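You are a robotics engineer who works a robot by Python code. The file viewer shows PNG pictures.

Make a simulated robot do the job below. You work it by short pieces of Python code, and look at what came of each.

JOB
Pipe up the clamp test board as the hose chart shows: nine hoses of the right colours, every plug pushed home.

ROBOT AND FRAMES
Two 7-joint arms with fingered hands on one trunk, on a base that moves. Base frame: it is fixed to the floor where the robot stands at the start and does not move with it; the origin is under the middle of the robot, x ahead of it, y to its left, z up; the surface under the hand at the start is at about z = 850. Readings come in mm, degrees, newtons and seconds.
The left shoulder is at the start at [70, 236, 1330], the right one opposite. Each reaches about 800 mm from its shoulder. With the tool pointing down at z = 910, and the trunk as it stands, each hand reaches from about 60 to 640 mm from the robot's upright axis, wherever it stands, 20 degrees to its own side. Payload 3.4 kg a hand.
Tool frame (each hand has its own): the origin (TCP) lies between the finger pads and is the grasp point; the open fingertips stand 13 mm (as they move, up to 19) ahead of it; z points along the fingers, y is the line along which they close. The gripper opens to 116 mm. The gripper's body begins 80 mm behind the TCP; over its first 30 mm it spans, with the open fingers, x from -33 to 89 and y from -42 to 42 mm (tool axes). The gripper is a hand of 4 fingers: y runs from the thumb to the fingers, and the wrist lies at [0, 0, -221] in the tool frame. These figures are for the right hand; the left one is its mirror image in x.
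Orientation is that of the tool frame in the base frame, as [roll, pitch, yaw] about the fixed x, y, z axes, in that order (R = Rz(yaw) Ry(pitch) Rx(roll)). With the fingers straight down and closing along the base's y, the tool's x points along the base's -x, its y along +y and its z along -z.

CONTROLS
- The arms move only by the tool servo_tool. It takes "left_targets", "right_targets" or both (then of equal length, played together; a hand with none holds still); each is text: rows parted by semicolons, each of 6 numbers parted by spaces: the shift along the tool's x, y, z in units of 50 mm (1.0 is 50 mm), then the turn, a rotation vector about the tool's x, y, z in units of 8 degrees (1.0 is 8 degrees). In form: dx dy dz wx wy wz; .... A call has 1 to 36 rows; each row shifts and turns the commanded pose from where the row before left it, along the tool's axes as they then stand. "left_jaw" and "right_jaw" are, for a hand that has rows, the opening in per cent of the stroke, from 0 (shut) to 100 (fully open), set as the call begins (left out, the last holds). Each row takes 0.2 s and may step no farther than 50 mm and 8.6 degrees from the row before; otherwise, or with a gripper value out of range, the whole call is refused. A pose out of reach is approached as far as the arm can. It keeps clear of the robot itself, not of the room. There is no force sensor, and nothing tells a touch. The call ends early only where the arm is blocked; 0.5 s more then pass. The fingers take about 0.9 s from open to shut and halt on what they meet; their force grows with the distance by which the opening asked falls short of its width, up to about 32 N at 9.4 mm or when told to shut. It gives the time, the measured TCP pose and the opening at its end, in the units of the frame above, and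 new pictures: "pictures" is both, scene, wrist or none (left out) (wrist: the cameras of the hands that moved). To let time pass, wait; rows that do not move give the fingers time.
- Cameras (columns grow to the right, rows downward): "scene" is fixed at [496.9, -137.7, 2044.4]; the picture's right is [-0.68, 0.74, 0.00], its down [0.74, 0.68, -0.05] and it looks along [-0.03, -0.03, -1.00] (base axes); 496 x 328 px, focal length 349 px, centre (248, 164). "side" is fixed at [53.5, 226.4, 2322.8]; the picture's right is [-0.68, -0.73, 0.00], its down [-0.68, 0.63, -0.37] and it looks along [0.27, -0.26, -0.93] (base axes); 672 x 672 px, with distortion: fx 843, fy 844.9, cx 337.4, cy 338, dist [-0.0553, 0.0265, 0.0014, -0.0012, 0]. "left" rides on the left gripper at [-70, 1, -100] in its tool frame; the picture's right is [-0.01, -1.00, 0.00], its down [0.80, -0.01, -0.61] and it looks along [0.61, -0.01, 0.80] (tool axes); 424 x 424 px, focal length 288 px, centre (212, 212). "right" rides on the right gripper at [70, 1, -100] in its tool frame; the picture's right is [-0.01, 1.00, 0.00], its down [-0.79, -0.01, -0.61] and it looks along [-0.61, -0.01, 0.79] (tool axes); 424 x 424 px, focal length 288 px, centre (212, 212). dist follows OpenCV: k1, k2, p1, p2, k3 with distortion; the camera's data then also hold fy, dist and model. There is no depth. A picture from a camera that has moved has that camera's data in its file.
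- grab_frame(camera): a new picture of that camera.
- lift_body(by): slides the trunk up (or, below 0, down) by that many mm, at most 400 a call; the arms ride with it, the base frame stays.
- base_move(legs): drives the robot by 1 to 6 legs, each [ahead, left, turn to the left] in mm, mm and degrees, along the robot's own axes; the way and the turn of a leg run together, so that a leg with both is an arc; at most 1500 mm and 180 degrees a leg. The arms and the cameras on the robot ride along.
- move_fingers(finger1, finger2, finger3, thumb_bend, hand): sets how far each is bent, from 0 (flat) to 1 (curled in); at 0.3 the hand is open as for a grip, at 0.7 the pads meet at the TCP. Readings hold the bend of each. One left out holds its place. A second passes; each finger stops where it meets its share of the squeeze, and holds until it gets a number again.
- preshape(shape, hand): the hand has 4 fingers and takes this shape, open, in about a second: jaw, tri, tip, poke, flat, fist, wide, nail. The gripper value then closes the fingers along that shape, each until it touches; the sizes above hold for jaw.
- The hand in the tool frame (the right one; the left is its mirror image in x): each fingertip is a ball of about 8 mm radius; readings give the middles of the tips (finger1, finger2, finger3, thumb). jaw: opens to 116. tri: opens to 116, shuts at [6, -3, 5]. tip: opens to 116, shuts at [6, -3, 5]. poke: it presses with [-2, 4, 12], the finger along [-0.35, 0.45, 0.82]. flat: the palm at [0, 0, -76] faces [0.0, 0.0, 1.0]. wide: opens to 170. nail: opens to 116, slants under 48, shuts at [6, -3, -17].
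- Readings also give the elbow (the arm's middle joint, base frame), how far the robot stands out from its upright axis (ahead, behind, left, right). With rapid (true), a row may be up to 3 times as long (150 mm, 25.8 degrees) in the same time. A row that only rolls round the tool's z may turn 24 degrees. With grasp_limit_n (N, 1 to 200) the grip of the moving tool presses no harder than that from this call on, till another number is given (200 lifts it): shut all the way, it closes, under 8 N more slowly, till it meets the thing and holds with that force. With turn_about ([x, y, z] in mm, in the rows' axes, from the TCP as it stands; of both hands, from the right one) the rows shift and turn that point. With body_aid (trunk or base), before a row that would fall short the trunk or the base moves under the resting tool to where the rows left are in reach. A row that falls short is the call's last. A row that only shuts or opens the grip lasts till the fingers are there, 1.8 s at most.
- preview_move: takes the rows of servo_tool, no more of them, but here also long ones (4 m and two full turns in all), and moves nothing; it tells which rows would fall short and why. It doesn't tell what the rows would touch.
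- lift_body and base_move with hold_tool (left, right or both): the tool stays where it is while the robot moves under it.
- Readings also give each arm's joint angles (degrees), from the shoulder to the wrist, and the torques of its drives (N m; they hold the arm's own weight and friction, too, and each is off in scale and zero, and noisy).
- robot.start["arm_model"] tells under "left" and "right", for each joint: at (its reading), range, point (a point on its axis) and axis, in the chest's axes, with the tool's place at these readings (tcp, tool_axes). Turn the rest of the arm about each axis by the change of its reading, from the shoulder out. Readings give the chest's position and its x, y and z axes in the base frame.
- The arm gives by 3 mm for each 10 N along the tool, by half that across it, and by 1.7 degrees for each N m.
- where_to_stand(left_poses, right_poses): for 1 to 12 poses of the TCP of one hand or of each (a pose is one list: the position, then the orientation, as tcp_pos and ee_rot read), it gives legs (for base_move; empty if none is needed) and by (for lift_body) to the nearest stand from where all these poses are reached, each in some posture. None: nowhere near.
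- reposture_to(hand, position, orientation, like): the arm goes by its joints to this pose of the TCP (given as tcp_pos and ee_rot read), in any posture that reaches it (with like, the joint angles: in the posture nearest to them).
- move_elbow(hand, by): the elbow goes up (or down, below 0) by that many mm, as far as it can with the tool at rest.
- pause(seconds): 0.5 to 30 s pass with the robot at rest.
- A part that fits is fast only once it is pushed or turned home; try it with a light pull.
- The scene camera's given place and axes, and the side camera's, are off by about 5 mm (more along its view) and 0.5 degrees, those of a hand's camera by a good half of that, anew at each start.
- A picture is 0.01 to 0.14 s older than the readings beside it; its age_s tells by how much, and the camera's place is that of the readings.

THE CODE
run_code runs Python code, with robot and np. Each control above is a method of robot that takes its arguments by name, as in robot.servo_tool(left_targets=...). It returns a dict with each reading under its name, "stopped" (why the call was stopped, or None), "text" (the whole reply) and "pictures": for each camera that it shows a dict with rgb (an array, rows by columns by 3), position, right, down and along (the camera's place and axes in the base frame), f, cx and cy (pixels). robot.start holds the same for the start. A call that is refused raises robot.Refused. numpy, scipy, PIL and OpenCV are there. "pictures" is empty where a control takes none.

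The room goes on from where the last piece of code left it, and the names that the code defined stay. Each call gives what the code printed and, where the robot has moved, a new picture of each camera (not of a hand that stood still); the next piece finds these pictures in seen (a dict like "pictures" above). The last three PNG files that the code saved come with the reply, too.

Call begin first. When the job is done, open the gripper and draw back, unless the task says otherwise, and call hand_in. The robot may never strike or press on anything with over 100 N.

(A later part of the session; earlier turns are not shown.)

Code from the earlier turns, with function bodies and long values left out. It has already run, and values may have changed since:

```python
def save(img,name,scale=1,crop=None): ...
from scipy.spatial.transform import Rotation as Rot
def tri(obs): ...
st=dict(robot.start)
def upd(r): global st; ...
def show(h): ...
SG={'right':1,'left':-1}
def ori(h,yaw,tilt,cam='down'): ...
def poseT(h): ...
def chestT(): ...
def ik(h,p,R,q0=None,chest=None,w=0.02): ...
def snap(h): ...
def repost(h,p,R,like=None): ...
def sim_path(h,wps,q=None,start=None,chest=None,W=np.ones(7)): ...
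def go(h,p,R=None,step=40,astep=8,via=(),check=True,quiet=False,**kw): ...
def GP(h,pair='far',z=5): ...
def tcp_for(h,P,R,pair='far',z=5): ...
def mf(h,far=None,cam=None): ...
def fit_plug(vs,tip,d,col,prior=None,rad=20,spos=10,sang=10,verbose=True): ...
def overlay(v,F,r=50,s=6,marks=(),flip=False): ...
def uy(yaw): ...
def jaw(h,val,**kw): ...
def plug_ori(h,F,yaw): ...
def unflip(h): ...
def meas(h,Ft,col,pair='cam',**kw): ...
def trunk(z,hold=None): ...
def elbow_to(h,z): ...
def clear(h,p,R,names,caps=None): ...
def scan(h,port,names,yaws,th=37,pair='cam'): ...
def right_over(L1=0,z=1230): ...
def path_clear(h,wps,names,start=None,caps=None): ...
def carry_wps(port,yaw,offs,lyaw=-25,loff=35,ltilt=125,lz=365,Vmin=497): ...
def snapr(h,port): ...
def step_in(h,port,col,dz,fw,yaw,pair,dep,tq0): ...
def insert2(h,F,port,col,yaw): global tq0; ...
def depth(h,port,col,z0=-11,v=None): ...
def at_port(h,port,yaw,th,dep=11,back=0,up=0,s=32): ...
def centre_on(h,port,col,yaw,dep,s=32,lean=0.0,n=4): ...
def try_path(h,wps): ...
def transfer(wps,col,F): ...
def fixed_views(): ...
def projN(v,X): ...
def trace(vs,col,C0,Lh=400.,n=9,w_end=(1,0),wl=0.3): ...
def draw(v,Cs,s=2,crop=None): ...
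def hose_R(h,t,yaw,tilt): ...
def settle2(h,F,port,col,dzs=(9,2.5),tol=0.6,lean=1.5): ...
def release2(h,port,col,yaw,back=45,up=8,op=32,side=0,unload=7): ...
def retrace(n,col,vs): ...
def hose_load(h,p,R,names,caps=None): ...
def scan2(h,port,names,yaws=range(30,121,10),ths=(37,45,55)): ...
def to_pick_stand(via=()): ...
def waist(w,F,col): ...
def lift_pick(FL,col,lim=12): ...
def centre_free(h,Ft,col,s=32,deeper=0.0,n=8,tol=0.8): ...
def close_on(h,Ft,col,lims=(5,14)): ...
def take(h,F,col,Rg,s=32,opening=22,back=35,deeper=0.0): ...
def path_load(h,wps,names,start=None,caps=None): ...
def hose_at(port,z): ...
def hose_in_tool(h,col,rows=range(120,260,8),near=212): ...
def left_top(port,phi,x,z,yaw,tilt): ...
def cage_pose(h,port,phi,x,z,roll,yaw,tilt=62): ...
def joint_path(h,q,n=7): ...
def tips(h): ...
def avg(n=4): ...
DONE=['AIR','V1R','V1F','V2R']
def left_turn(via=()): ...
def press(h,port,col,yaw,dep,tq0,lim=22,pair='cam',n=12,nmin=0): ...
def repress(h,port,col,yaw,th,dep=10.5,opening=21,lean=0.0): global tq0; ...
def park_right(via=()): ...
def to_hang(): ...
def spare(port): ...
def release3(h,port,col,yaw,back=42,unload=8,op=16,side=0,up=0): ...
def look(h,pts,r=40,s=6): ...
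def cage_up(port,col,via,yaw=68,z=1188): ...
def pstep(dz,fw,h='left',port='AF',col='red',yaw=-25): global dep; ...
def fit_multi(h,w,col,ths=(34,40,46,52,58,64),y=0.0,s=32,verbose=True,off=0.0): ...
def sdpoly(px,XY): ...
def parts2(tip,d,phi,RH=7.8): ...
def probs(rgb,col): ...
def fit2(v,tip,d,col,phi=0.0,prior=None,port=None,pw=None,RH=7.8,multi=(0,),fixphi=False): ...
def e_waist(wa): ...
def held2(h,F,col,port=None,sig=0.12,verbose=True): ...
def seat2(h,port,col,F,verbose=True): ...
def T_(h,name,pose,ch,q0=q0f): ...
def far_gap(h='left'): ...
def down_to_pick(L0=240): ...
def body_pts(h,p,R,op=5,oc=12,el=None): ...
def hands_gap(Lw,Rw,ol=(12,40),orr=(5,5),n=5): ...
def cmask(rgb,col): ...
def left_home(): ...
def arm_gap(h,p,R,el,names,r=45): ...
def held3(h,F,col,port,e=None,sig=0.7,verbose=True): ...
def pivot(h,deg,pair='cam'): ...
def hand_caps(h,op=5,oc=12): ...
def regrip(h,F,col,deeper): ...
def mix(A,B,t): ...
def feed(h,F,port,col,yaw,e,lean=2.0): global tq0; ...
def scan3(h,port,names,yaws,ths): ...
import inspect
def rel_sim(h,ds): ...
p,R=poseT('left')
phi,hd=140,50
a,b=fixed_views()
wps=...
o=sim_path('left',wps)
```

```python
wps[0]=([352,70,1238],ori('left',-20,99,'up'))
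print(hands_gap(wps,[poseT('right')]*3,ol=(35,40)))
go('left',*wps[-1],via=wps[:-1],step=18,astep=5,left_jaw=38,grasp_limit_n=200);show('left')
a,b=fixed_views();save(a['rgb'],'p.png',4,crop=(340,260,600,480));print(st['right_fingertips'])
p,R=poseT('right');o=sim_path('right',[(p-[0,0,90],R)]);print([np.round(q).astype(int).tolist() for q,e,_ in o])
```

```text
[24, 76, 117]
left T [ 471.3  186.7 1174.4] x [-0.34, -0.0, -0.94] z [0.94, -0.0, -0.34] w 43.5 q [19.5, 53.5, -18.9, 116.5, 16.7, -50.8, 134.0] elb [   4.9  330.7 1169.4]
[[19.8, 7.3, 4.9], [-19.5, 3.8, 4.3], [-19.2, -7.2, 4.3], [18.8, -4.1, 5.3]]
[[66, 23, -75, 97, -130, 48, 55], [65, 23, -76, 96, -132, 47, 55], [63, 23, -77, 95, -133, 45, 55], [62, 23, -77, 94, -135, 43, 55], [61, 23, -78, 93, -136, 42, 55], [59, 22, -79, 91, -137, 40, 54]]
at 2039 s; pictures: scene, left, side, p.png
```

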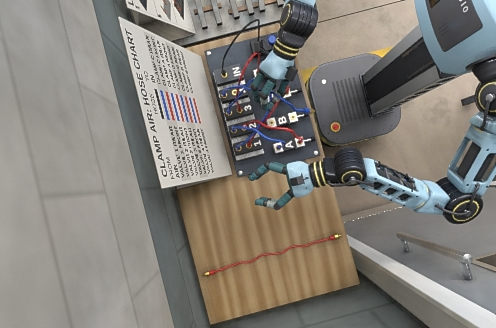

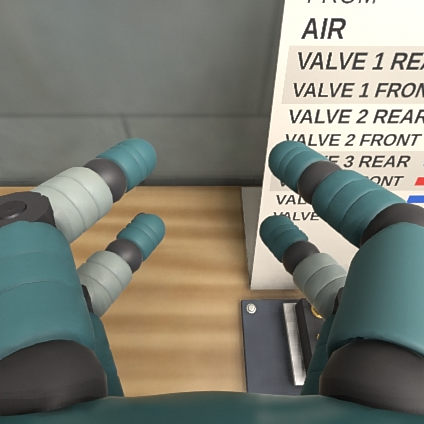

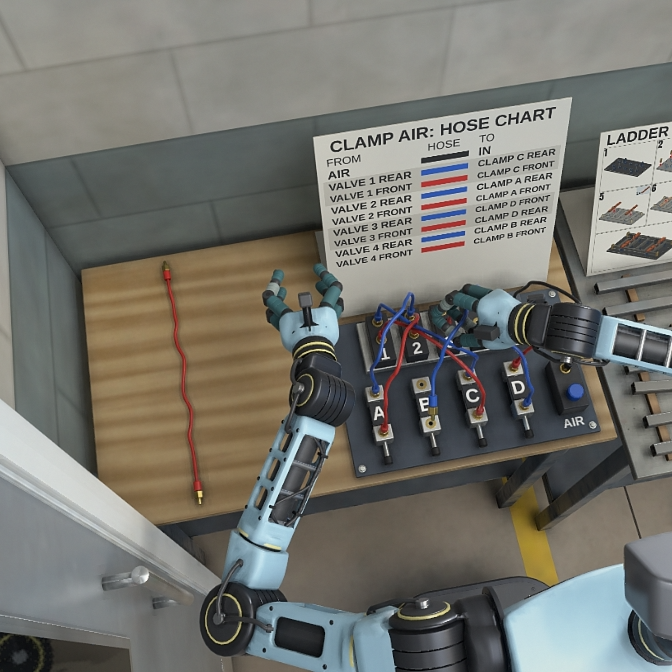

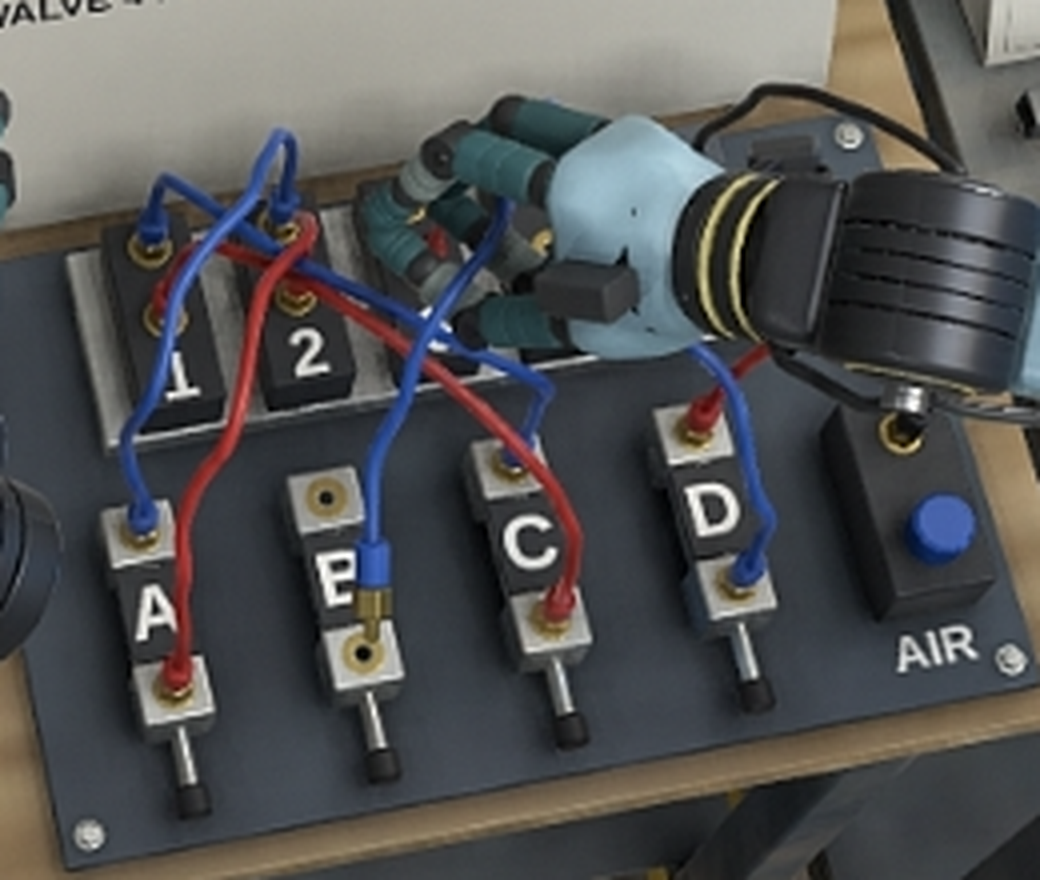

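```python
elbow_to('left',1100);trunk(1405,'right');show('left');show('right');print(chestT()[0])
q,e,el=ik('left',[470,195,1190],ori('left',0,60),q0=[-5,15,0,115,0,-40,-80]);print(np.round(q),e,el)
a,b=fixed_views();save(b['rgb'],'p.png',8,crop=(230,60,350,170))
```

```text
left T [ 471.8  185.8 1259.6] x [-0.34, 0.0, -0.94] z [0.94, -0.0, -0.34] w 43.5 q [13.8, 33.2, -4.0, 116.5, 16.4, -56.2, 111.4] elb [   1.3  263.5 1189.8]
right T [ 402.7  -31.  1127.5] x [0.47, -0.79, -0.4] z [0.5, 0.61, -0.62] w 0.0 q [59.4, 22.1, -78.2, 92.1, -137.6, 40.9, 55.0] elb [ 144.4 -432.4 1276.6]
[-148.7 -117.2 1405.5]
[ 13.  21.   2. 109.  17. -62. -83.] 0.007327238659032059 [   6.9  216.4 1163.4]
at 2042 s; pictures: scene, left, side, p.png
```

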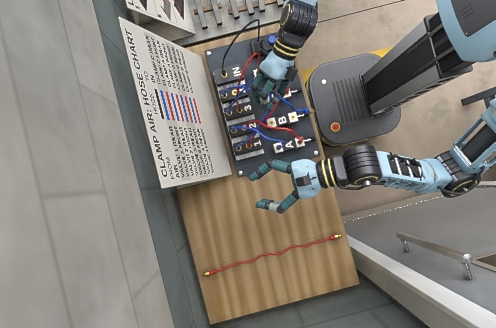

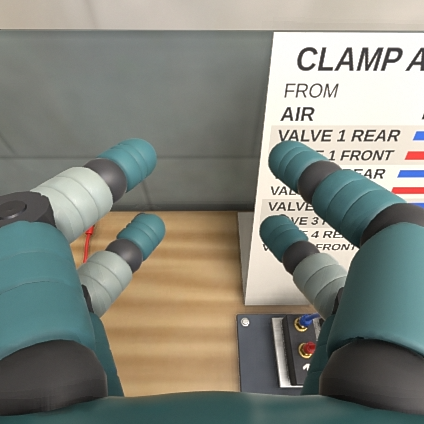

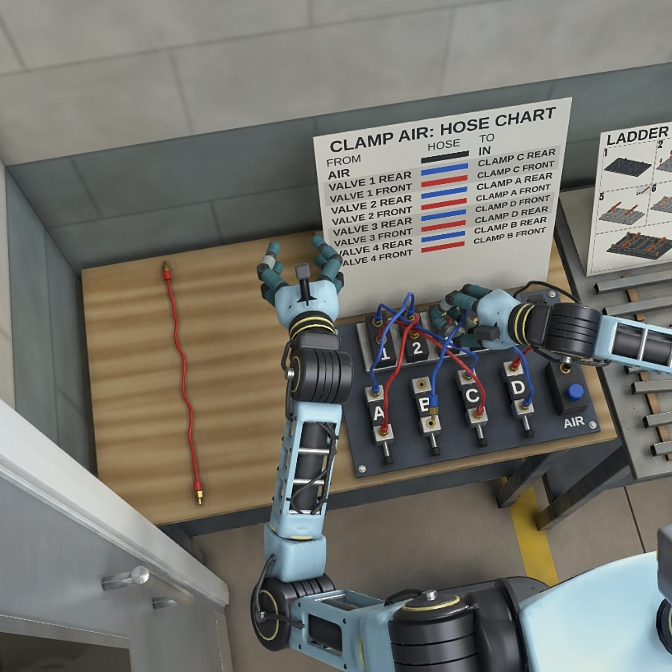

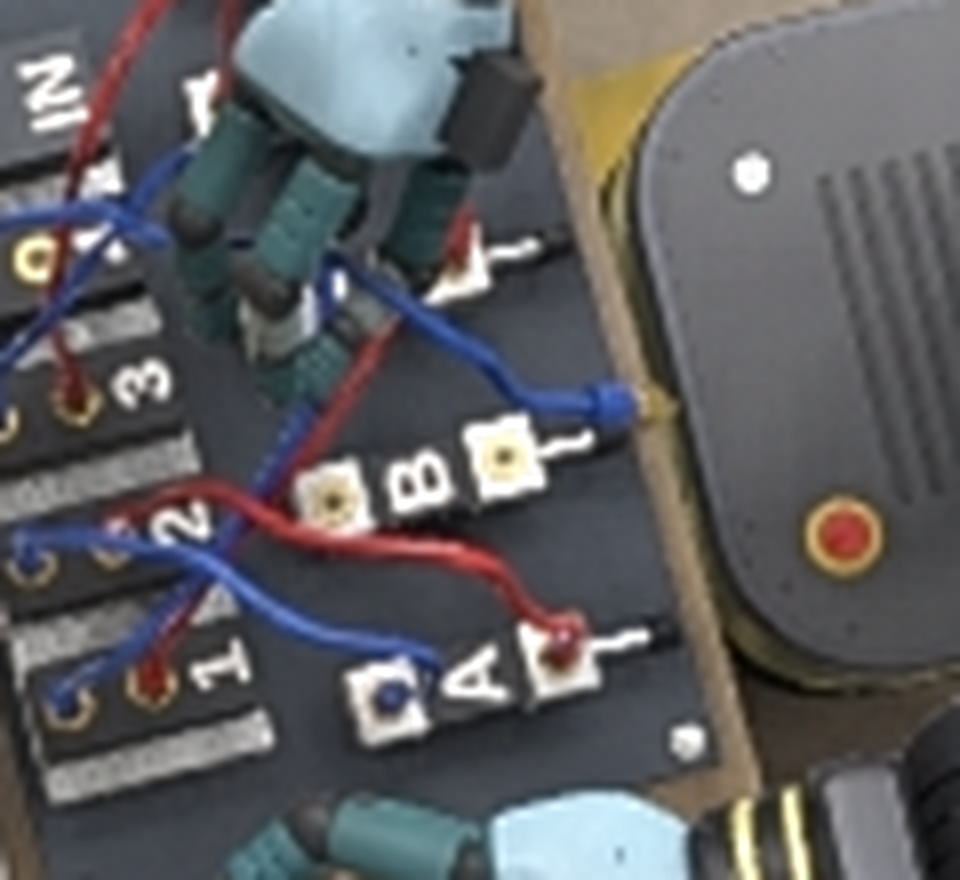

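```python
t1=tri([(a,433,420),(b,314.7,111)]);t2=tri([(a,433.3,395.7),(b,303.7,110)]);print(t1,t2,(t1[0]-t2[0]),np.linalg.norm(t1[0]-t2[0]))
repost('left',[470,195,1190],ori('left',0,60),q)
```

```text
(array([ 260.2,   13.3, 1052.7]), [0.2, 0.2]) (array([ 293.6,    6.6, 1070.9]), [0.6, 0.6]) [-33.4   6.7 -18.2] 38.611896438888536
left T [ 470.5  194.1 1188.9] x [0.5, 0.0, 0.87] z [0.87, -0.0, -0.5] w 43.5 q [13.5, 36.5, -7.9, 110.3, 20.6, -57.6, -67.8] elb [   4.4  278.4 1193.4]
at 2046 s; pictures: scene, left, side
```

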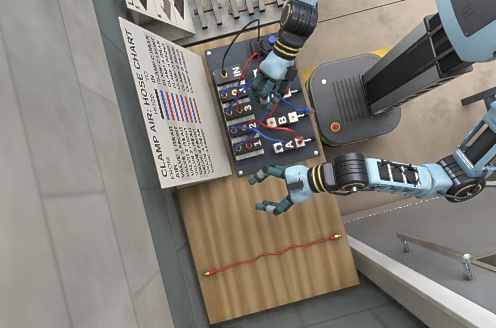

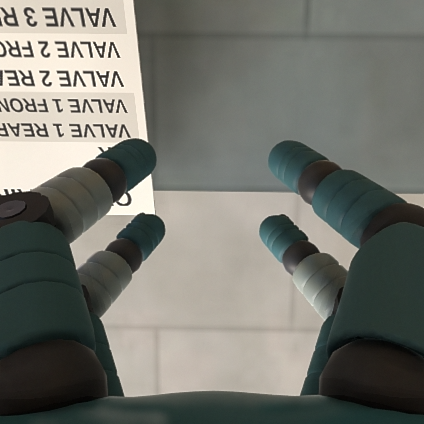

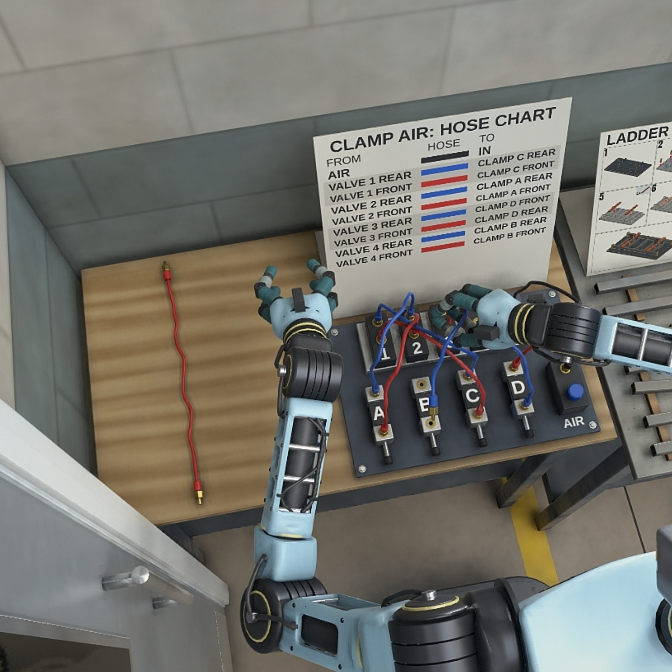

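```python
for (cx,cz,roll,tilt) in ((115,190,72,50),(105,185,75,50),(95,185,75,50),(110,180,80,50),(120,175,85,50),(120,170,90,47)):
    Rw=[cage_pose('right','V4R',phi,cx,cz,roll,hd,tilt)]
    o=sim_path('right',Rw)
    print((cx,cz,roll),Rw[0][0],path_load('right',Rw,DONE,caps=hand_caps('right',5,5)),np.round(o[-1][0]),np.round(o[-1][1]))
```

```text
(115, 190, 72) [ 419.9  -44.9 1119.1] ['F 0.0  cap0 z0 | gap 36 chart 181'] [  64.   22.  -83.   87. -131.   38.   40.] [ 153. -434. 1295.]
(105, 185, 75) [ 427.5  -51.4 1114.1] ['F 0.0  cap0 z0 | gap 29 chart 172'] [  65.   22.  -84.   85. -128.   36.   36.] [ 154. -435. 1298.]
(95, 185, 75) [ 435.2  -57.8 1114.1] ['F 0.0  cap0 z0 | gap 26 chart 165'] [  66.   23.  -84.   84. -126.   35.   33.] [ 155. -436. 1300.]
(110, 180, 80) [ 423.7  -48.1 1109.1] ['F 0.0  cap0 z0 | gap 25 chart 173'] [  66.   22.  -86.   85. -130.   35.   33.] [ 155. -433. 1299.]
(120, 175, 85) [ 416.   -41.7 1104.1] ['F 0.0  cap0 z0 | gap 18 chart 179'] [  66.   22.  -88.   86. -132.   35.   31.] [ 156. -431. 1299.]
(120, 170, 90) [ 415.6  -42.2 1098.4] ['F 0.0  cap0 z0 | gap 13 chart 177'] [  68.   20.  -90.   84. -128.   36.   25.] [ 161. -425. 1307.]
at 2046 s; pictures: none, as the robot has not moved
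```

```python
go('right',*cage_pose('right','V4R',phi,104,182,78,hd,50),step=6,astep=2.5);upd(robot.pause(seconds=1.5));show('right')
a,b=fixed_views();save(a['rgb'],'p.png',6,crop=(380,300,520,450));save(b['rgb'],'q.png',8,crop=(230,60,350,170))
```

```text
right T [ 428.9  -51.5 1111. ] x [0.66, -0.73, -0.16] z [0.49, 0.59, -0.64] w 0.0 q [65.1, 22.9, -84.5, 85.9, -129.2, 35.8, 33.8] elb [ 154.1 -437.3 1295.7]
at 2049 s; pictures: scene, right, side, p.png, q.png
```

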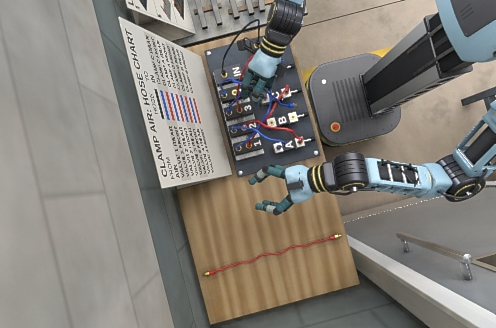

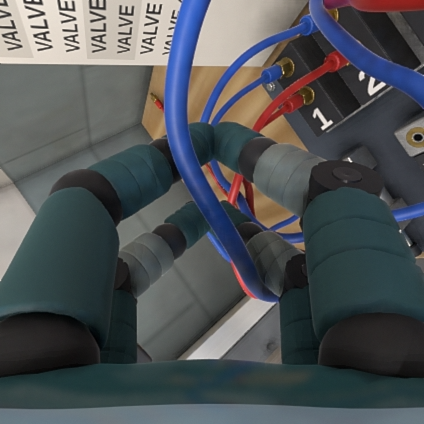

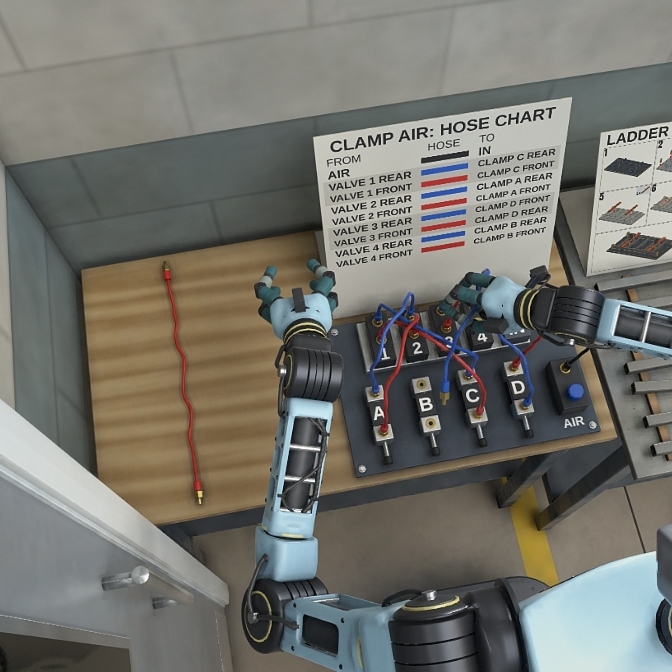

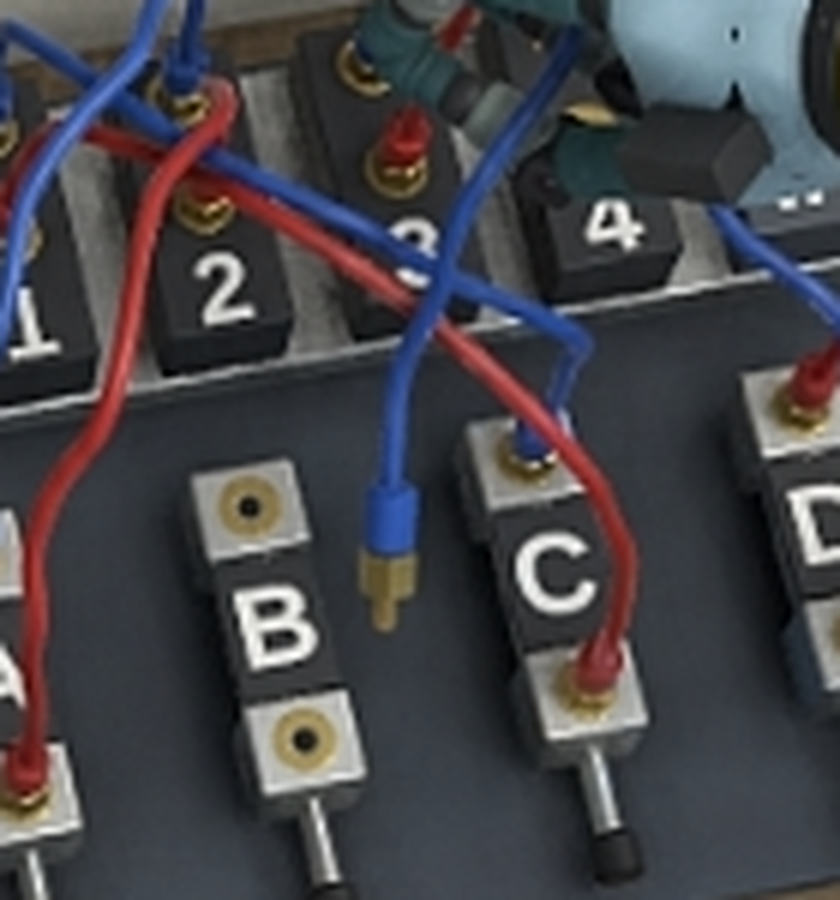

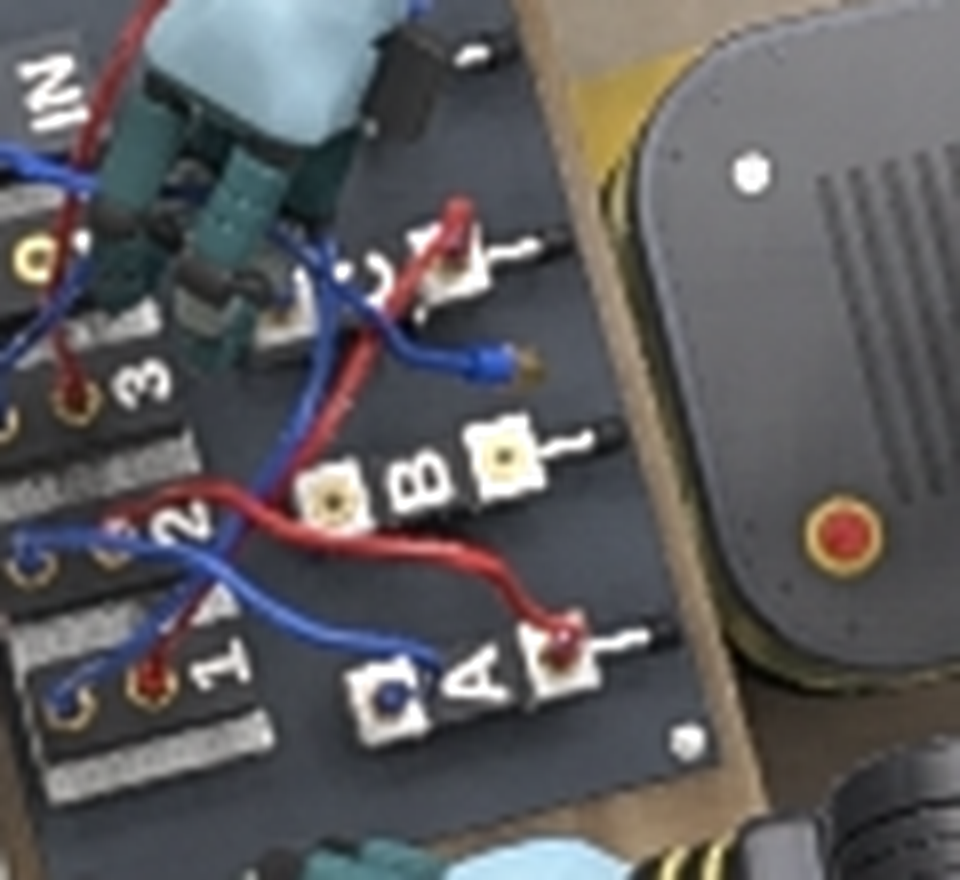

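```python
t1=tri([(a,380+384/6,300+632/6),(b,230+553/8,60+368/8)]);t2=tri([(a,380+393/6,300+485/6),(b,230+472/8,60+362/8)]);print(t1,t2,(t1[0]-t2[0]),np.linalg.norm(t1[0]-t2[0]))
d=t1[0]-t2[0];d/=np.linalg.norm(d);F=fit_plug([a,b],t1[0],d,'blue',rad=4,spos=3,sang=6);print(F['tip'],np.round(F['d'],2).tolist(),F['sc'])
scan3('left','BR',DONE,range(-36,19,6),(45,50,55))
for yaw in (-30,-20,-10,0):
  for th in (50,55):
    d=F['d'];cd=-uy(yaw);ax=np.cross([0,0,-1.],d);Rm=Rot.from_rotvec(ax/np.linalg.norm(ax)*np.arcsin(np.linalg.norm(ax))).as_matrix()
    Rg=Rm@ori('left',yaw,th);pg=F['tip']-32*d-Rg@GP('left','cam',4.5)
    q,e,el=ik('left',pg,Rg,q0=[20,50,-30,110,20,-60,-40],chest=[-148,-117,1450])
    print(yaw,th,'z',np.round(Rg[:,2],2).tolist(),hose_load('left',pg,Rg,DONE,hand_caps('left',20,20)),hands_gap([(pg,Rg)],[poseT('right')],ol=(20,20),n=1),np.round(q),round(e,1),np.round(el))
```

```text
(array([ 291.9,  -17. , 1013.1]), [0.9, 0.9]) (array([ 324.5,  -22.9, 1038.1]), [0.0, 0.0]) [-32.6   5.9 -25. ] 41.50682696587724
[ 293.4  -17.  1012.8] [-0.79, 0.17, -0.59] [1.0, 0.92]
BR left []
  th 45 -36:0.1V2F/0.1(-4) -30:0.0/0.0(4) -24:0.0/0.0(9) -18:0.0/0.0(15) -12:0.0/0.0(22) -6:0.0/0.0(29) 0:0.0/0.0(24) 6:0.0/0.0(18) 12:0.0/0.0(13) 18:0.0/0.0(7)
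  th 50 -36:0.2V2F/0.2(-6) -30:0.1V2F/0.1(-1) -24:0.0/0.0(5) -18:0.0/0.0(13) -12:0.0/0.0(20) -6:0.0/0.0(27) 0:0.0/0.0(28) 6:0.0/0.0(21) 12:0.0/0.0(14) 18:0.0/0.0(8)
  th 55 -36:0.5V2F/0.5(-11) -30:0.3V2F/0.3(-5) -24:0.0/0.0(2) -18:0.0/0.0(11) -12:0.0/0.0(19) -6:0.0/0.0(26) 0:0.0/0.0(31) 6:0.0/0.0(24) 12:0.0/0.0(16) 18:0.0/0.0(8)
-30 50 z [-0.13, -0.21, -0.97] ((np.float64(0.03648273270379283), 'V1F', 7, 1058), np.float64(-1.1275003159691313), np.float64(214.74132656235173)) [6] [ 38.  16. -43.  73.  50. -94. -79.] 0.0 [ 103.  173. 1251.]
-30 55 z [-0.05, -0.25, -0.97] ((np.float64(0.062020575181736926), 'V1F', 7, 1058), np.float64(-3.316744500811584), np.float64(218.59755877868645)) [15] [ 35.  20. -43.  80.  50. -89. -76.] 0.0 [  91.  190. 1246.]
-20 50 z [-0.09, -0.09, -0.99] ((0.0, '', 0, 0), np.float64(2.344051430991261), np.float64(219.35952180834883)) [6] [ 39.  14. -45.  75.  43. -96. -69.] 0.0 [ 105.  165. 1251.]
-20 55 z [-0.0, -0.12, -0.99] ((np.float64(0.024102188651757714), 'V1F', 7, 1058), np.float64(-0.06617205010202554), np.float64(220.44943567049594)) [13] [ 36.  18. -46.  81.  42. -92. -66.] 0.0 [  94.  182. 1246.]
-10 50 z [-0.06, 0.04, -1.0] ((0.0, '', 0, 0), np.float64(2.090715877345211), np.float64(221.22756726747673)) [-9] [ 39.  12. -48.  74.  36. -99. -60.] 0.0 [ 109.  151. 1252.]
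-10 55 z [0.03, 0.02, -1.0] ((0.0, '', 0, 0), np.float64(3.495901067052033), np.float64(222.42704574137767)) [-4] [ 37.  15. -49.  81.  34. -96. -57.] 0.0 [  99.  166. 1246.]
0 50 z [-0.04, 0.17, -0.98] ((np.float64(0.06989687720521297), 'V1F', 1, 1048), np.float64(-3.5516086488372434), np.float64(223.80741859803942)) [-27] [  40.    8.  -50.   71.   28. -103.  -53.] 0.0 [ 112.  133. 1253.]
0 55 z [0.05, 0.16, -0.99] ((np.float64(0.04531711283809031), 'V1F', 1, 1048), np.float64(-1.599343570581036), np.float64(225.04883809798145)) [-20] [  38.   11.  -51.   78.   26. -101.  -50.] 0.0 [ 103.  146. 1246.]
at 2049 s; pictures: none, as the robot has not moved
```

```python
def grasp_from(h,d,yaw,th):
    ax=np.cross([0,0,-1.],d);Rm=Rot.from_rotvec(ax/np.linalg.norm(ax)*np.arccos(-d[2])).as_matrix();return Rm@ori(h,yaw,th)
for yaw in (-25,-35,-45,-55):
  for th in (52,56):
    d=F['d'];Rg=grasp_from('left',d,yaw,th);pg=F['tip']-32*d-Rg@GP('left','cam',4.5)
    q,e,el=ik('left',pg,Rg,q0=[20,50,-30,110,20,-60,-40],chest=[-148,-117,1450])
    w_,m_,_=hose_load('left',pg,Rg,DONE,hand_caps('left',20,20))
    print(yaw,th,'z',np.round(Rg[:,2],2).tolist(),round(w_[0],2),w_[1:],round(m_),hands_gap([(pg,Rg)],[poseT('right')],ol=(20,20),n=1),np.round(q),round(e,1),np.round(el))
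```

```text
-25 52 z [-0.08, -0.17, -0.98] 0.03 ('V1F', 7, 1058) 0 [10] [ 37.  17. -44.  77.  46. -93. -72.] 0.0 [  99.  177. 1249.]
-25 56 z [-0.01, -0.19, -0.98] 0.05 ('V1F', 7, 1058) -2 [17] [ 35.  20. -45.  82.  46. -90. -71.] 0.0 [  90.  190. 1245.]
-35 52 z [-0.13, -0.29, -0.95] 0.07 ('V1F', 7, 1058) -4 [10] [ 37.  18. -41.  74.  53. -91. -83.] 0.0 [  98.  181. 1249.]
-35 56 z [-0.07, -0.32, -0.95] 0.08 ('V1F', 7, 1058) -5 [17] [ 34.  21. -41.  79.  54. -88. -82.] 0.0 [  87.  195. 1245.]
-45 52 z [-0.19, -0.4, -0.9] 0.1 ('V1F', 7, 1057) -6 [10] [ 36.  17. -37.  69.  59. -92. -95.] 0.0 [  98.  179. 1249.]
-45 56 z [-0.13, -0.43, -0.89] 0.11 ('V1F', 7, 1058) -8 [18] [ 34.  20. -37.  74.  60. -88. -94.] 0.0 [  87.  192. 1244.]
-55 52 z [-0.26, -0.49, -0.83] 0.12 ('V1F', 6, 1057) -8 [11] [  37.   14.  -32.   61.   63.  -94. -108.] 0.0 [ 104.  169. 1251.]
-55 56 z [-0.21, -0.53, -0.82] 0.12 ('V1F', 6, 1058) -9 [19] [  34.   17.  -32.   66.   65.  -90. -107.] 0.0 [  92.  182. 1244.]
at 2049 s; pictures: none, as the robot has not moved
```

```python
d=F['d'];Rg=grasp_from('left',d,-25,56);pg=F['tip']-32*d-Rg@GP('left','cam',4.5);c=Rg[:,0]*SG['left'];c=c-d*(c@d);c/=np.linalg.norm(c);print(pg,c)
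p,R=poseT('right');o=sim_path('right',[(p-[0,0,65],R)]);print([np.round(q).astype(int).tolist() for q,e,_ in o])
wps=[([370,185,1150],ori('left',-10,48)),([265,150,1110],ori('left',-25,36)),([225,50,1100],ori('left',-32,28)),(pg+75*c+[-15,0,-10],Rg),(pg+35*c,Rg)]
print(path_load('left',wps,DONE,caps=hand_caps('left',30,30)));print(hands_gap(wps,[poseT('right')]*5,ol=(30,30)))
o=sim_path('left',wps,chest=[-148,-117,1470],start=(poseT('left')[0]+[0,0,65],poseT('left')[1]))
for q,e,_ in o[::3]+o[-1:]: print(np.round(q).astype(int).tolist(),np.round(e),round(_))
```

```text
[ 336.6  -27.7 1037.2] [-0.5  0.3  0.8]
[[64, 21, -85, 83, -129, 33, 33], [62, 21, -86, 80, -130, 32, 32], [61, 20, -87, 78, -131, 30, 32], [60, 19, -87, 76, -131, 27, 31]]
['F 0.0  cap0 z0 | gap 96 chart 176', 'F 0.0  cap0 z0 | gap 88 chart 247', 'F 0.0  cap0 z0 | gap 76 chart 317', 'F 0.0  cap0 z0 | gap 36 chart 284', 'F 0.0  cap0 z0 | gap 2 chart 243']
[171, 176, 148, 51, 26]
[11, 37, -8, 111, 22, -57, -68] [  -6.  280. 1259.] 0
[3, 40, -6, 114, 26, -56, -70] [ -36.  293. 1261.] 0
[-4, 43, -4, 117, 30, -54, -73] [ -64.  304. 1267.] 0
[-12, 47, -3, 120, 34, -52, -75] [ -88.  317. 1279.] 0
[-20, 51, -1, 125, 39, -52, -79] [-108.  332. 1298.] 0
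[-27, 55, 1, 129, 43, -53, -82] [-123.  343. 1317.] 0
[-21, 52, -9, 132, 37, -60, -79] [-110.  333. 1300.] 0
[-13, 48, -19, 134, 31, -69, -77] [ -95.  315. 1278.] 0
[0, 39, -27, 127, 33, -83, -75] [ -51.  279. 1248.] 0
[14, 28, -31, 113, 38, -96, -72] [   4.  234. 1235.] 0
[24, 20, -33, 96, 39, -99, -72] [  50.  194. 1239.] 0
[27, 17, -34, 89, 38, -96, -74] [  62.  183. 1243.] 0
at 2049 s; pictures: none, as the robot has not moved
```

```python
elbow_to('right',1262);trunk(1465,'right');show('right');show('left')
go('left',*wps[0],step=22);show('left')
wps[1]=([285,120,1115],ori('left',-25,36))
go('left',*wps[1],step=20);show('left')
```

```text
right T [ 428.4  -52.5 1111. ] x [0.66, -0.73, -0.16] z [0.49, 0.59, -0.64] w 0.0 q [53.3, 20.1, -72.9, 82.8, -133.4, 38.7, 24.0] elb [ 130.4 -425.1 1280.4]
left T [ 470.4  195.1 1217.1] x [0.5, 0.0, 0.87] z [0.87, -0.0, -0.5] w 43.5 q [13.6, 36.4, -7.9, 110.2, 20.6, -57.7, -67.7] elb [   3.5  274.1 1224.6]
left T [ 369.7  184.7 1150.7] x [0.66, -0.12, 0.74] z [0.73, -0.13, -0.67] w 43.5 q [-8.0, 46.4, 0.1, 122.4, 35.5, -57.9, -73.9] elb [ -77.3  316.9 1244.6]
left T [ 284.8  120.7 1114.3] x [0.73, -0.34, 0.59] z [0.54, -0.25, -0.81] w 43.5 q [-15.5, 51.6, -3.6, 132.4, 41.7, -64.1, -78.8] elb [ -96.2  332.2 1259.2]
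at 2055 s; pictures: scene, left, side
```

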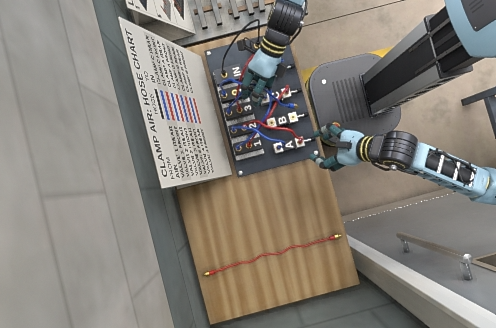

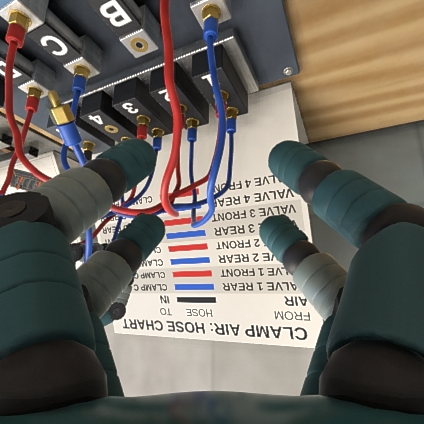

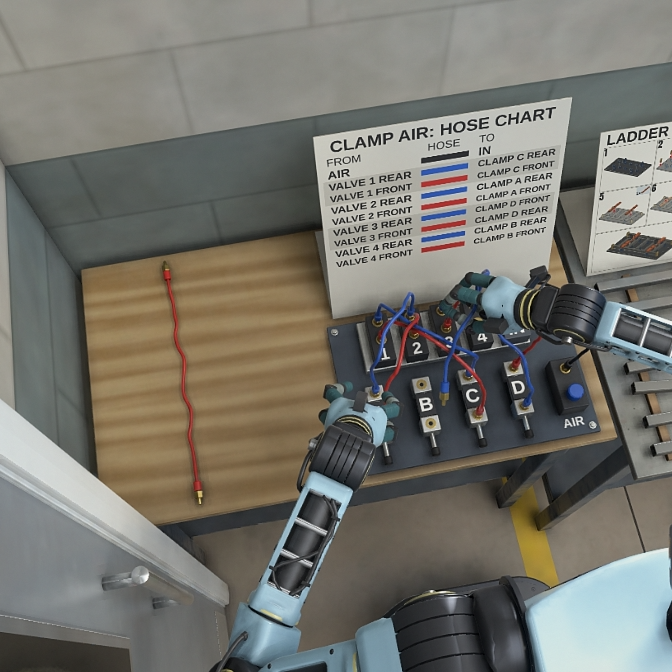

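```python
print(chestT()[0]);v1=snap('left');a,b=fixed_views()
F=fit_plug([v1,a],F['tip'],F['d'],'blue',rad=6,spos=4,sang=5);print(F['tip'],np.round(F['d'],2).tolist(),F['sc'])
d=F['d'];Rg=grasp_from('left',d,-25,56);pg=F['tip']-32*d-Rg@GP('left','cam',4.5);c=Rg[:,0]*SG['left'];c=c-d*(c@d);c/=np.linalg.norm(c)
wps=[([250,50,1100],ori('left',-35,26)),(pg+70*c+[-12,0,-8],Rg)]
print(path_load('left',wps,DONE,caps=hand_caps('left',30,30)),hands_gap(wps,[poseT('right')]*2,ol=(30,30)))
go('left',*wps[-1],via=wps[:-1],step=18,astep=5,left_jaw=30);show('left')
v2=snap('left');a,b=fixed_views()
F=fit_plug([v1,v2],F['tip'],F['d'],'blue',rad=6,spos=4,sang=5);print(F['tip'],np.round(F['d'],2).tolist(),F['sc'])
save(np.hstack([overlay(v,F,50,5) for v in (v1,v2)]),'p.png')
```

```text
[-149.8 -116.6 1432.9]
[ 292.9  -16.  1006.1] [-0.75, 0.16, -0.64] [1.0, 1.01]
['F 0.0  cap0 z0 | gap 57 chart 300', 'F 0.0  cap0 z0 | gap 33 chart 281'] [132, 56]
left T [ 283.7   -3.1 1077.4] x [0.94, -0.33, 0.11] z [0.04, -0.2, -0.98] w 34.0 q [22.2, 25.3, -32.8, 108.8, 42.5, -101.8, -67.4] elb [  39.   216.7 1208.2]
[ 292.9  -15.5 1006.7] [-0.75, 0.16, -0.64] [1.0, 1.13]
at 2058 s; pictures: scene, left, side, p.png
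```

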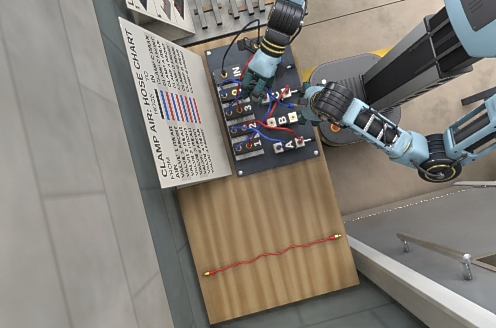

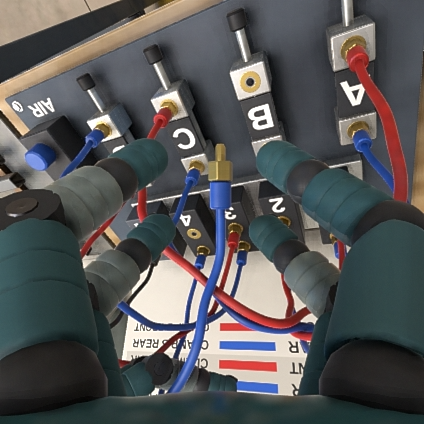

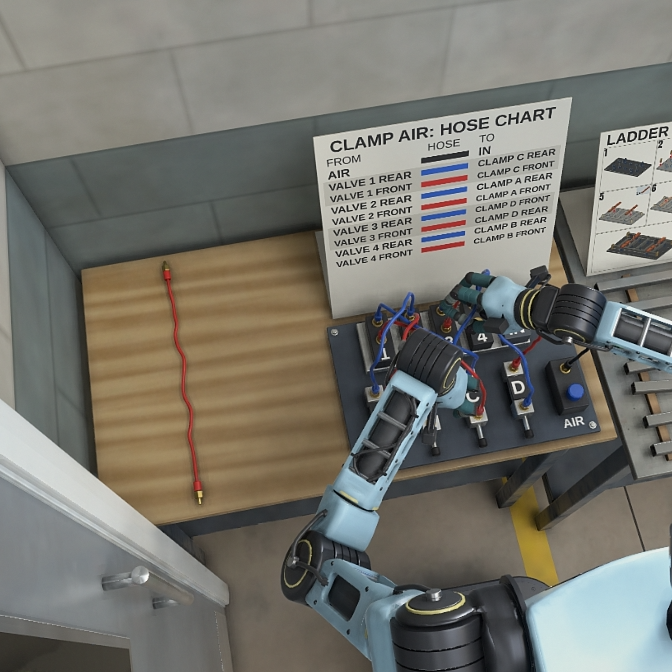

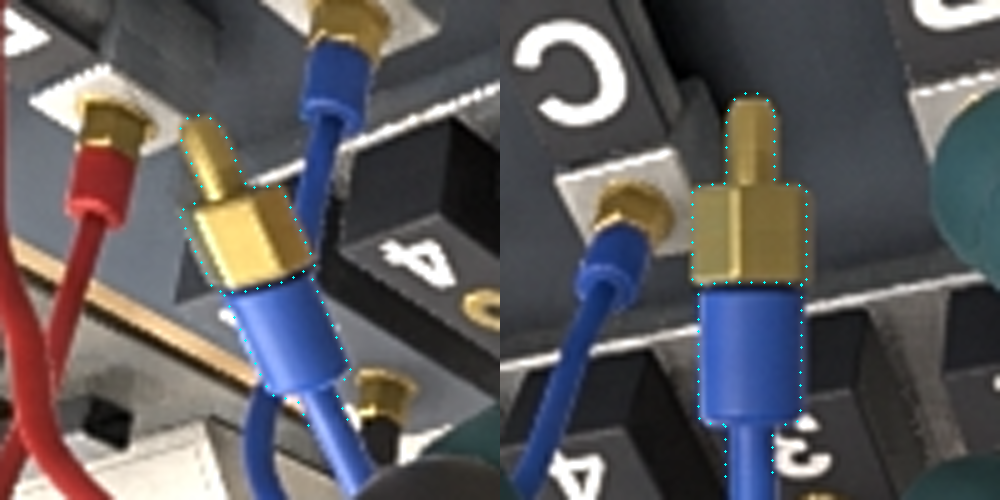

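```python
elbow_to('left',1240);show('left')
d=F['d'];Rg=grasp_from('left',d,-25,55);pg=F['tip']-32*d-Rg@GP('left','cam',4.5)
print(hands_gap([(pg,Rg)],[poseT('right')],ol=(20,20)),hose_load('left',pg,Rg,DONE,hand_caps('left',20,20)))
FL,ims=take('left',F,'blue',Rg,opening=21,deeper=0.9);show('left')
save(np.hstack(ims),'p.png')
```

```text
left T [ 283.2   -2.4 1077.2] x [0.94, -0.33, 0.11] z [0.05, -0.2, -0.98] w 34.0 q [28.9, 33.1, -42.3, 108.8, 50.5, -95.2, -61.2] elb [  55.2  249.6 1232.6]
[21] ((np.float64(0.0810598463769188), 'V1F', 7, 1057), np.float64(-4.872391377501152), np.float64(220.34484312439918))
  along -0.0 toward cam -11.7 y 1.4  swing 1.8 [1.16]
  along -0.4 toward cam -12.7 y 1.6  swing 0.2 [1.17]
  along -1.4 toward cam -2.9 y 0.5  swing 0.6 [1.17]
  along 0.3 toward cam -1.4 y 0.4  swing 0.4 [1.16]
  along -0.5 toward cam -0.2 y 0.2  swing 0.3 [1.18]
  grip 5 [0.67, 0.71, 0.71, 0.67] [[-18.8, 12.7, 4.6], [18.9, 6.0, 6.4], [19.0, -5.8, 6.2], [-18.4, -12.0, 4.1]]
  in hand: s 31.7  beyond pads -0.8  y 0.1  th 52.2  side lean -0.3  width 3.0 sc [1.17]
     hex -28
     waist 12.2
  grip 14 [0.67, 0.71, 0.71, 0.67] [[-18.6, 11.9, 3.7], [18.8, 4.7, 5.9], [19.5, -5.4, 6.0], [-17.7, -11.7, 4.2]]
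  in hand: s 32.6  beyond pads 0.5  y -0.2  th 54.4  side lean -1.5  width 3.1 sc [1.15]
     hex -26
     waist 11.4
left T [ 340.5  -30.1 1026.9] x [0.94, -0.33, 0.09] z [0.02, -0.19, -0.98] w 3.1 q [36.1, 22.0, -47.3, 85.1, 47.0, -88.1, -68.6] elb [  89.8  198.3 1233.3]
at 2073 s; pictures: scene, left, side, p.png
```

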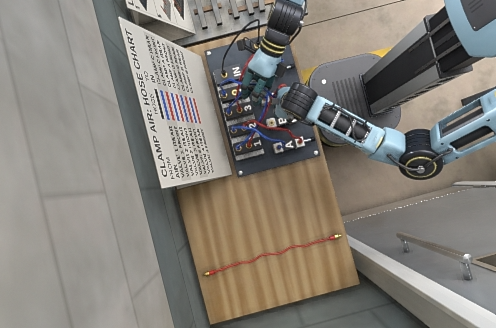

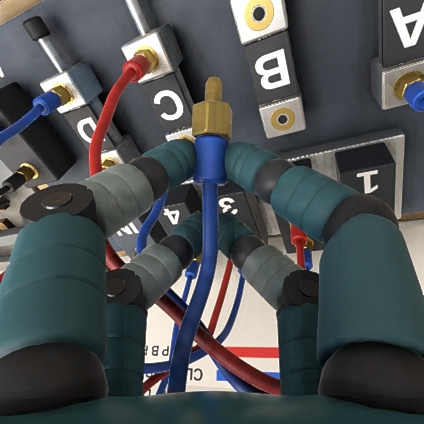

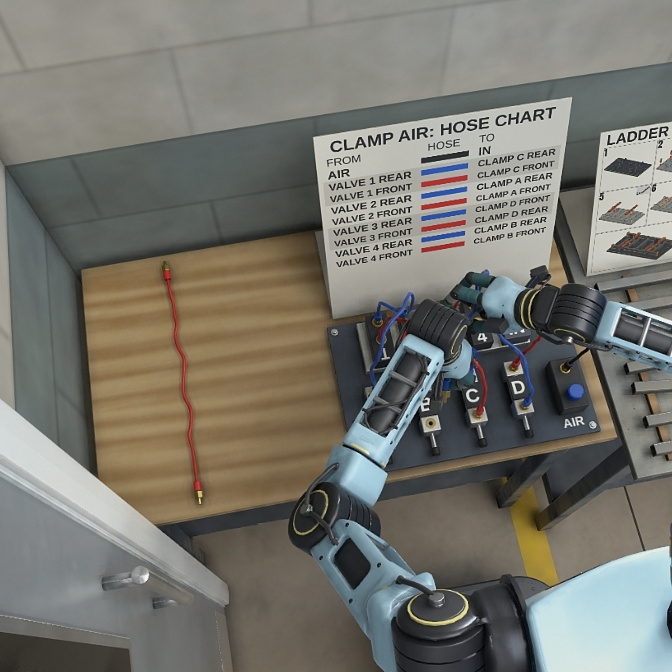

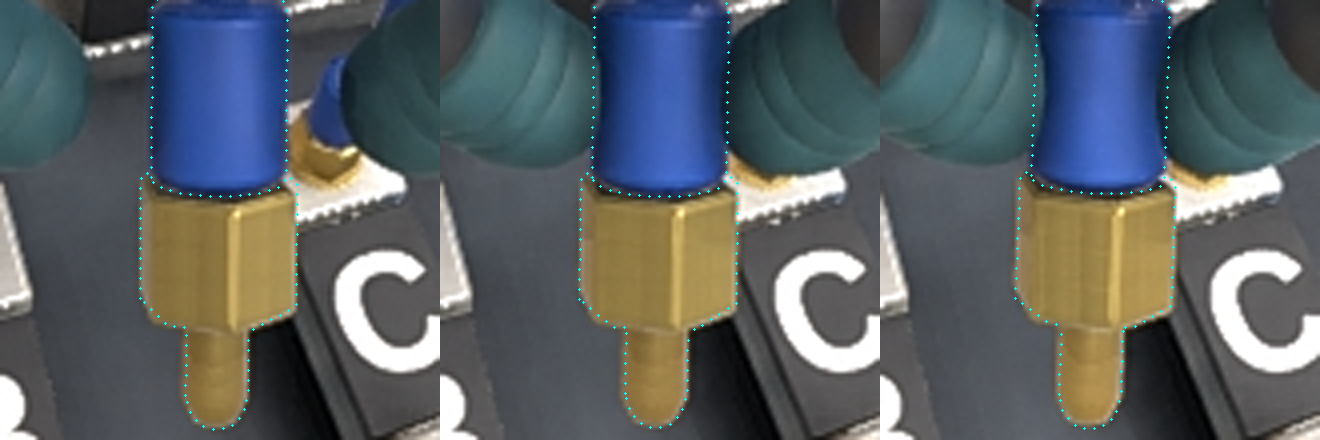

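```python
pr,Rr=poseT('right');print('y',np.round(Rr[:,1],2).tolist())
pl,Rl=poseT('left');Pl=pl+Rl@GP('left','cam',4);print(Pl)
Ri=plug_ori('left',FL,-10);Rm=mix(Rl,Ri,0.5) if 'mix' in dir() else None
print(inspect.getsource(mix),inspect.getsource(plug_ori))
```

```text
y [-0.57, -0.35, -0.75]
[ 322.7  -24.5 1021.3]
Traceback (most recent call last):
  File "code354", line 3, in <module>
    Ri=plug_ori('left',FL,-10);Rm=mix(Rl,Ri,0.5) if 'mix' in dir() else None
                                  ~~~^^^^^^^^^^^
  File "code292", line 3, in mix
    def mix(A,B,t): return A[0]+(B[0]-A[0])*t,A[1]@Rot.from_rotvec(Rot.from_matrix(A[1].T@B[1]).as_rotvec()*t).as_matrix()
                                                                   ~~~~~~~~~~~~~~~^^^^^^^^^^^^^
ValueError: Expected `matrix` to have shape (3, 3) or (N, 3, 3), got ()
at 2073 s; pictures: none, as the robot has not moved
```

```python
Ri=plug_ori('left',FL,-10);Rm=mix((pl,Rl),(pl,Ri),0.45)[1]
L1=(tcp_for('left',Pl+[6,4,-14],Rm,'cam',4),Rm)
print(path_load('left',[L1],DONE,caps=hand_caps('left',5,12)),hands_gap([L1],[(pr,Rr)],ol=(5,12)))
for op in (28,36):
    print(op,hose_load('right',pr,Rr,DONE,hand_caps('right',op,op)))
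    wps=[(pr+Rr@[0,14,-60],Rr),(pr+Rr@[0,18,-110],Rr),(pr+Rr@[0,18,-110]+[0,-70,70],Rr)]
    print(path_load('right',wps,DONE,caps=hand_caps('right',op,op)))
o=sim_path('right',wps);print([np.round(q).astype(int).tolist() for q,e,_ in o][::3])
v=snap('right');save(v['rgb'],'p.png',2)
```

```text
['F 0.2 V1F cap7 z1058 | gap -12 chart 216'] [19]
28 ((0.0, '', 0, 0), np.float64(15.367519814496557), np.float64(164.34876935334452))
['F 0.0  cap0 z0 | gap 19 chart 172', 'F 0.0  cap0 z0 | gap 39 chart 216', 'F 0.0  cap0 z0 | gap 64 chart 248']
36 ((0.0, '', 0, 0), np.float64(11.965391533496557), np.float64(162.318413583268))
['F 0.0  cap0 z0 | gap 14 chart 170', 'F 0.0  cap0 z0 | gap 34 chart 214', 'F 0.0  cap0 z0 | gap 61 chart 246']
[[53, 23, -72, 86, -134, 40, 25], [51, 32, -71, 99, -135, 43, 28], [51, 40, -69, 111, -133, 46, 31], [54, 48, -66, 116, -124, 47, 27], [57, 54, -63, 119, -115, 49, 22]]
at 2073 s; pictures: p.png
```

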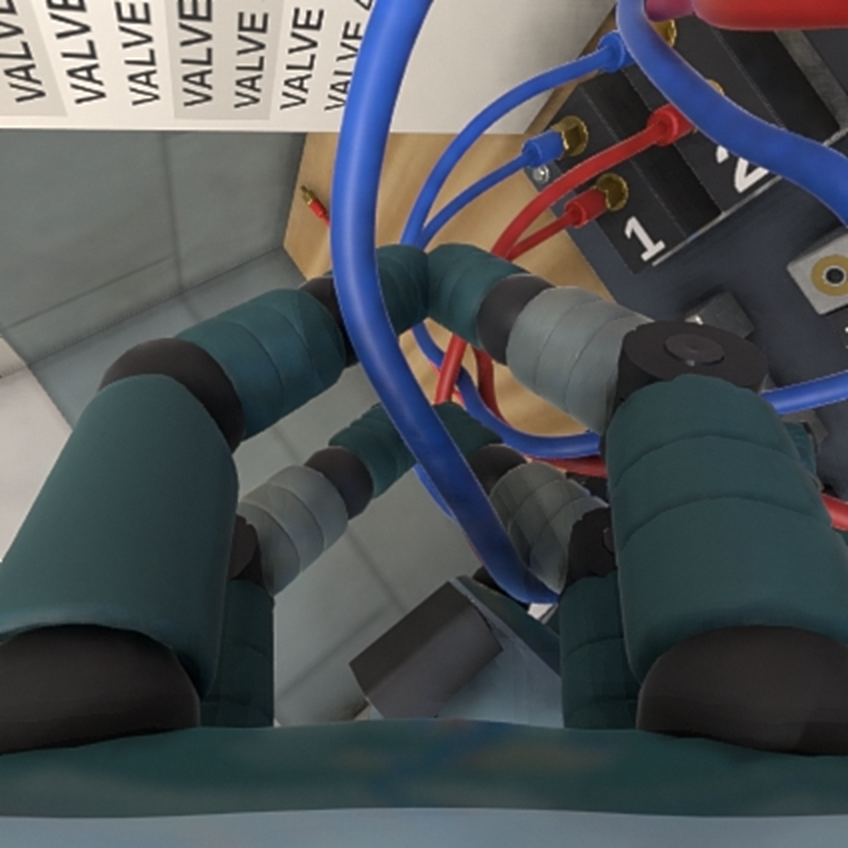

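```python
L1=(tcp_for('left',Pl+[-2,8,-20],Rm,'cam',4),Rm);print(path_load('left',[L1],DONE,caps=hand_caps('left',5,12)))
go('left',*L1,step=6,astep=3);w,FL=meas('left',FL,'blue','cam');print(waist(w,FL,'blue'))
jaw('right',52);v1=snap('right')
go('right',pr+Rr@[0,12,-45],Rr,step=8);v2=snap('right')
save(np.hstack([v1['rgb'],v2['rgb']]),'p.png',2)
```

```text
['F 0.2 V1F cap7 z1058 | gap -11 chart 219']
  in hand: s 31.9  beyond pads -0.2  y -0.7  th 55.5  side lean -2.6  width 3.4 sc [1.19]
     hex -22
11.1
  jaw 52 59.8 [0.49, 0.49, 0.49, 0.5] [[19.5, 37.4, 5.6], [-18.6, 38.9, 4.3], [-19.8, -38.3, 4.8], [19.4, -37.7, 4.4]]
at 2078 s; pictures: scene, right, left, side, p.png
```

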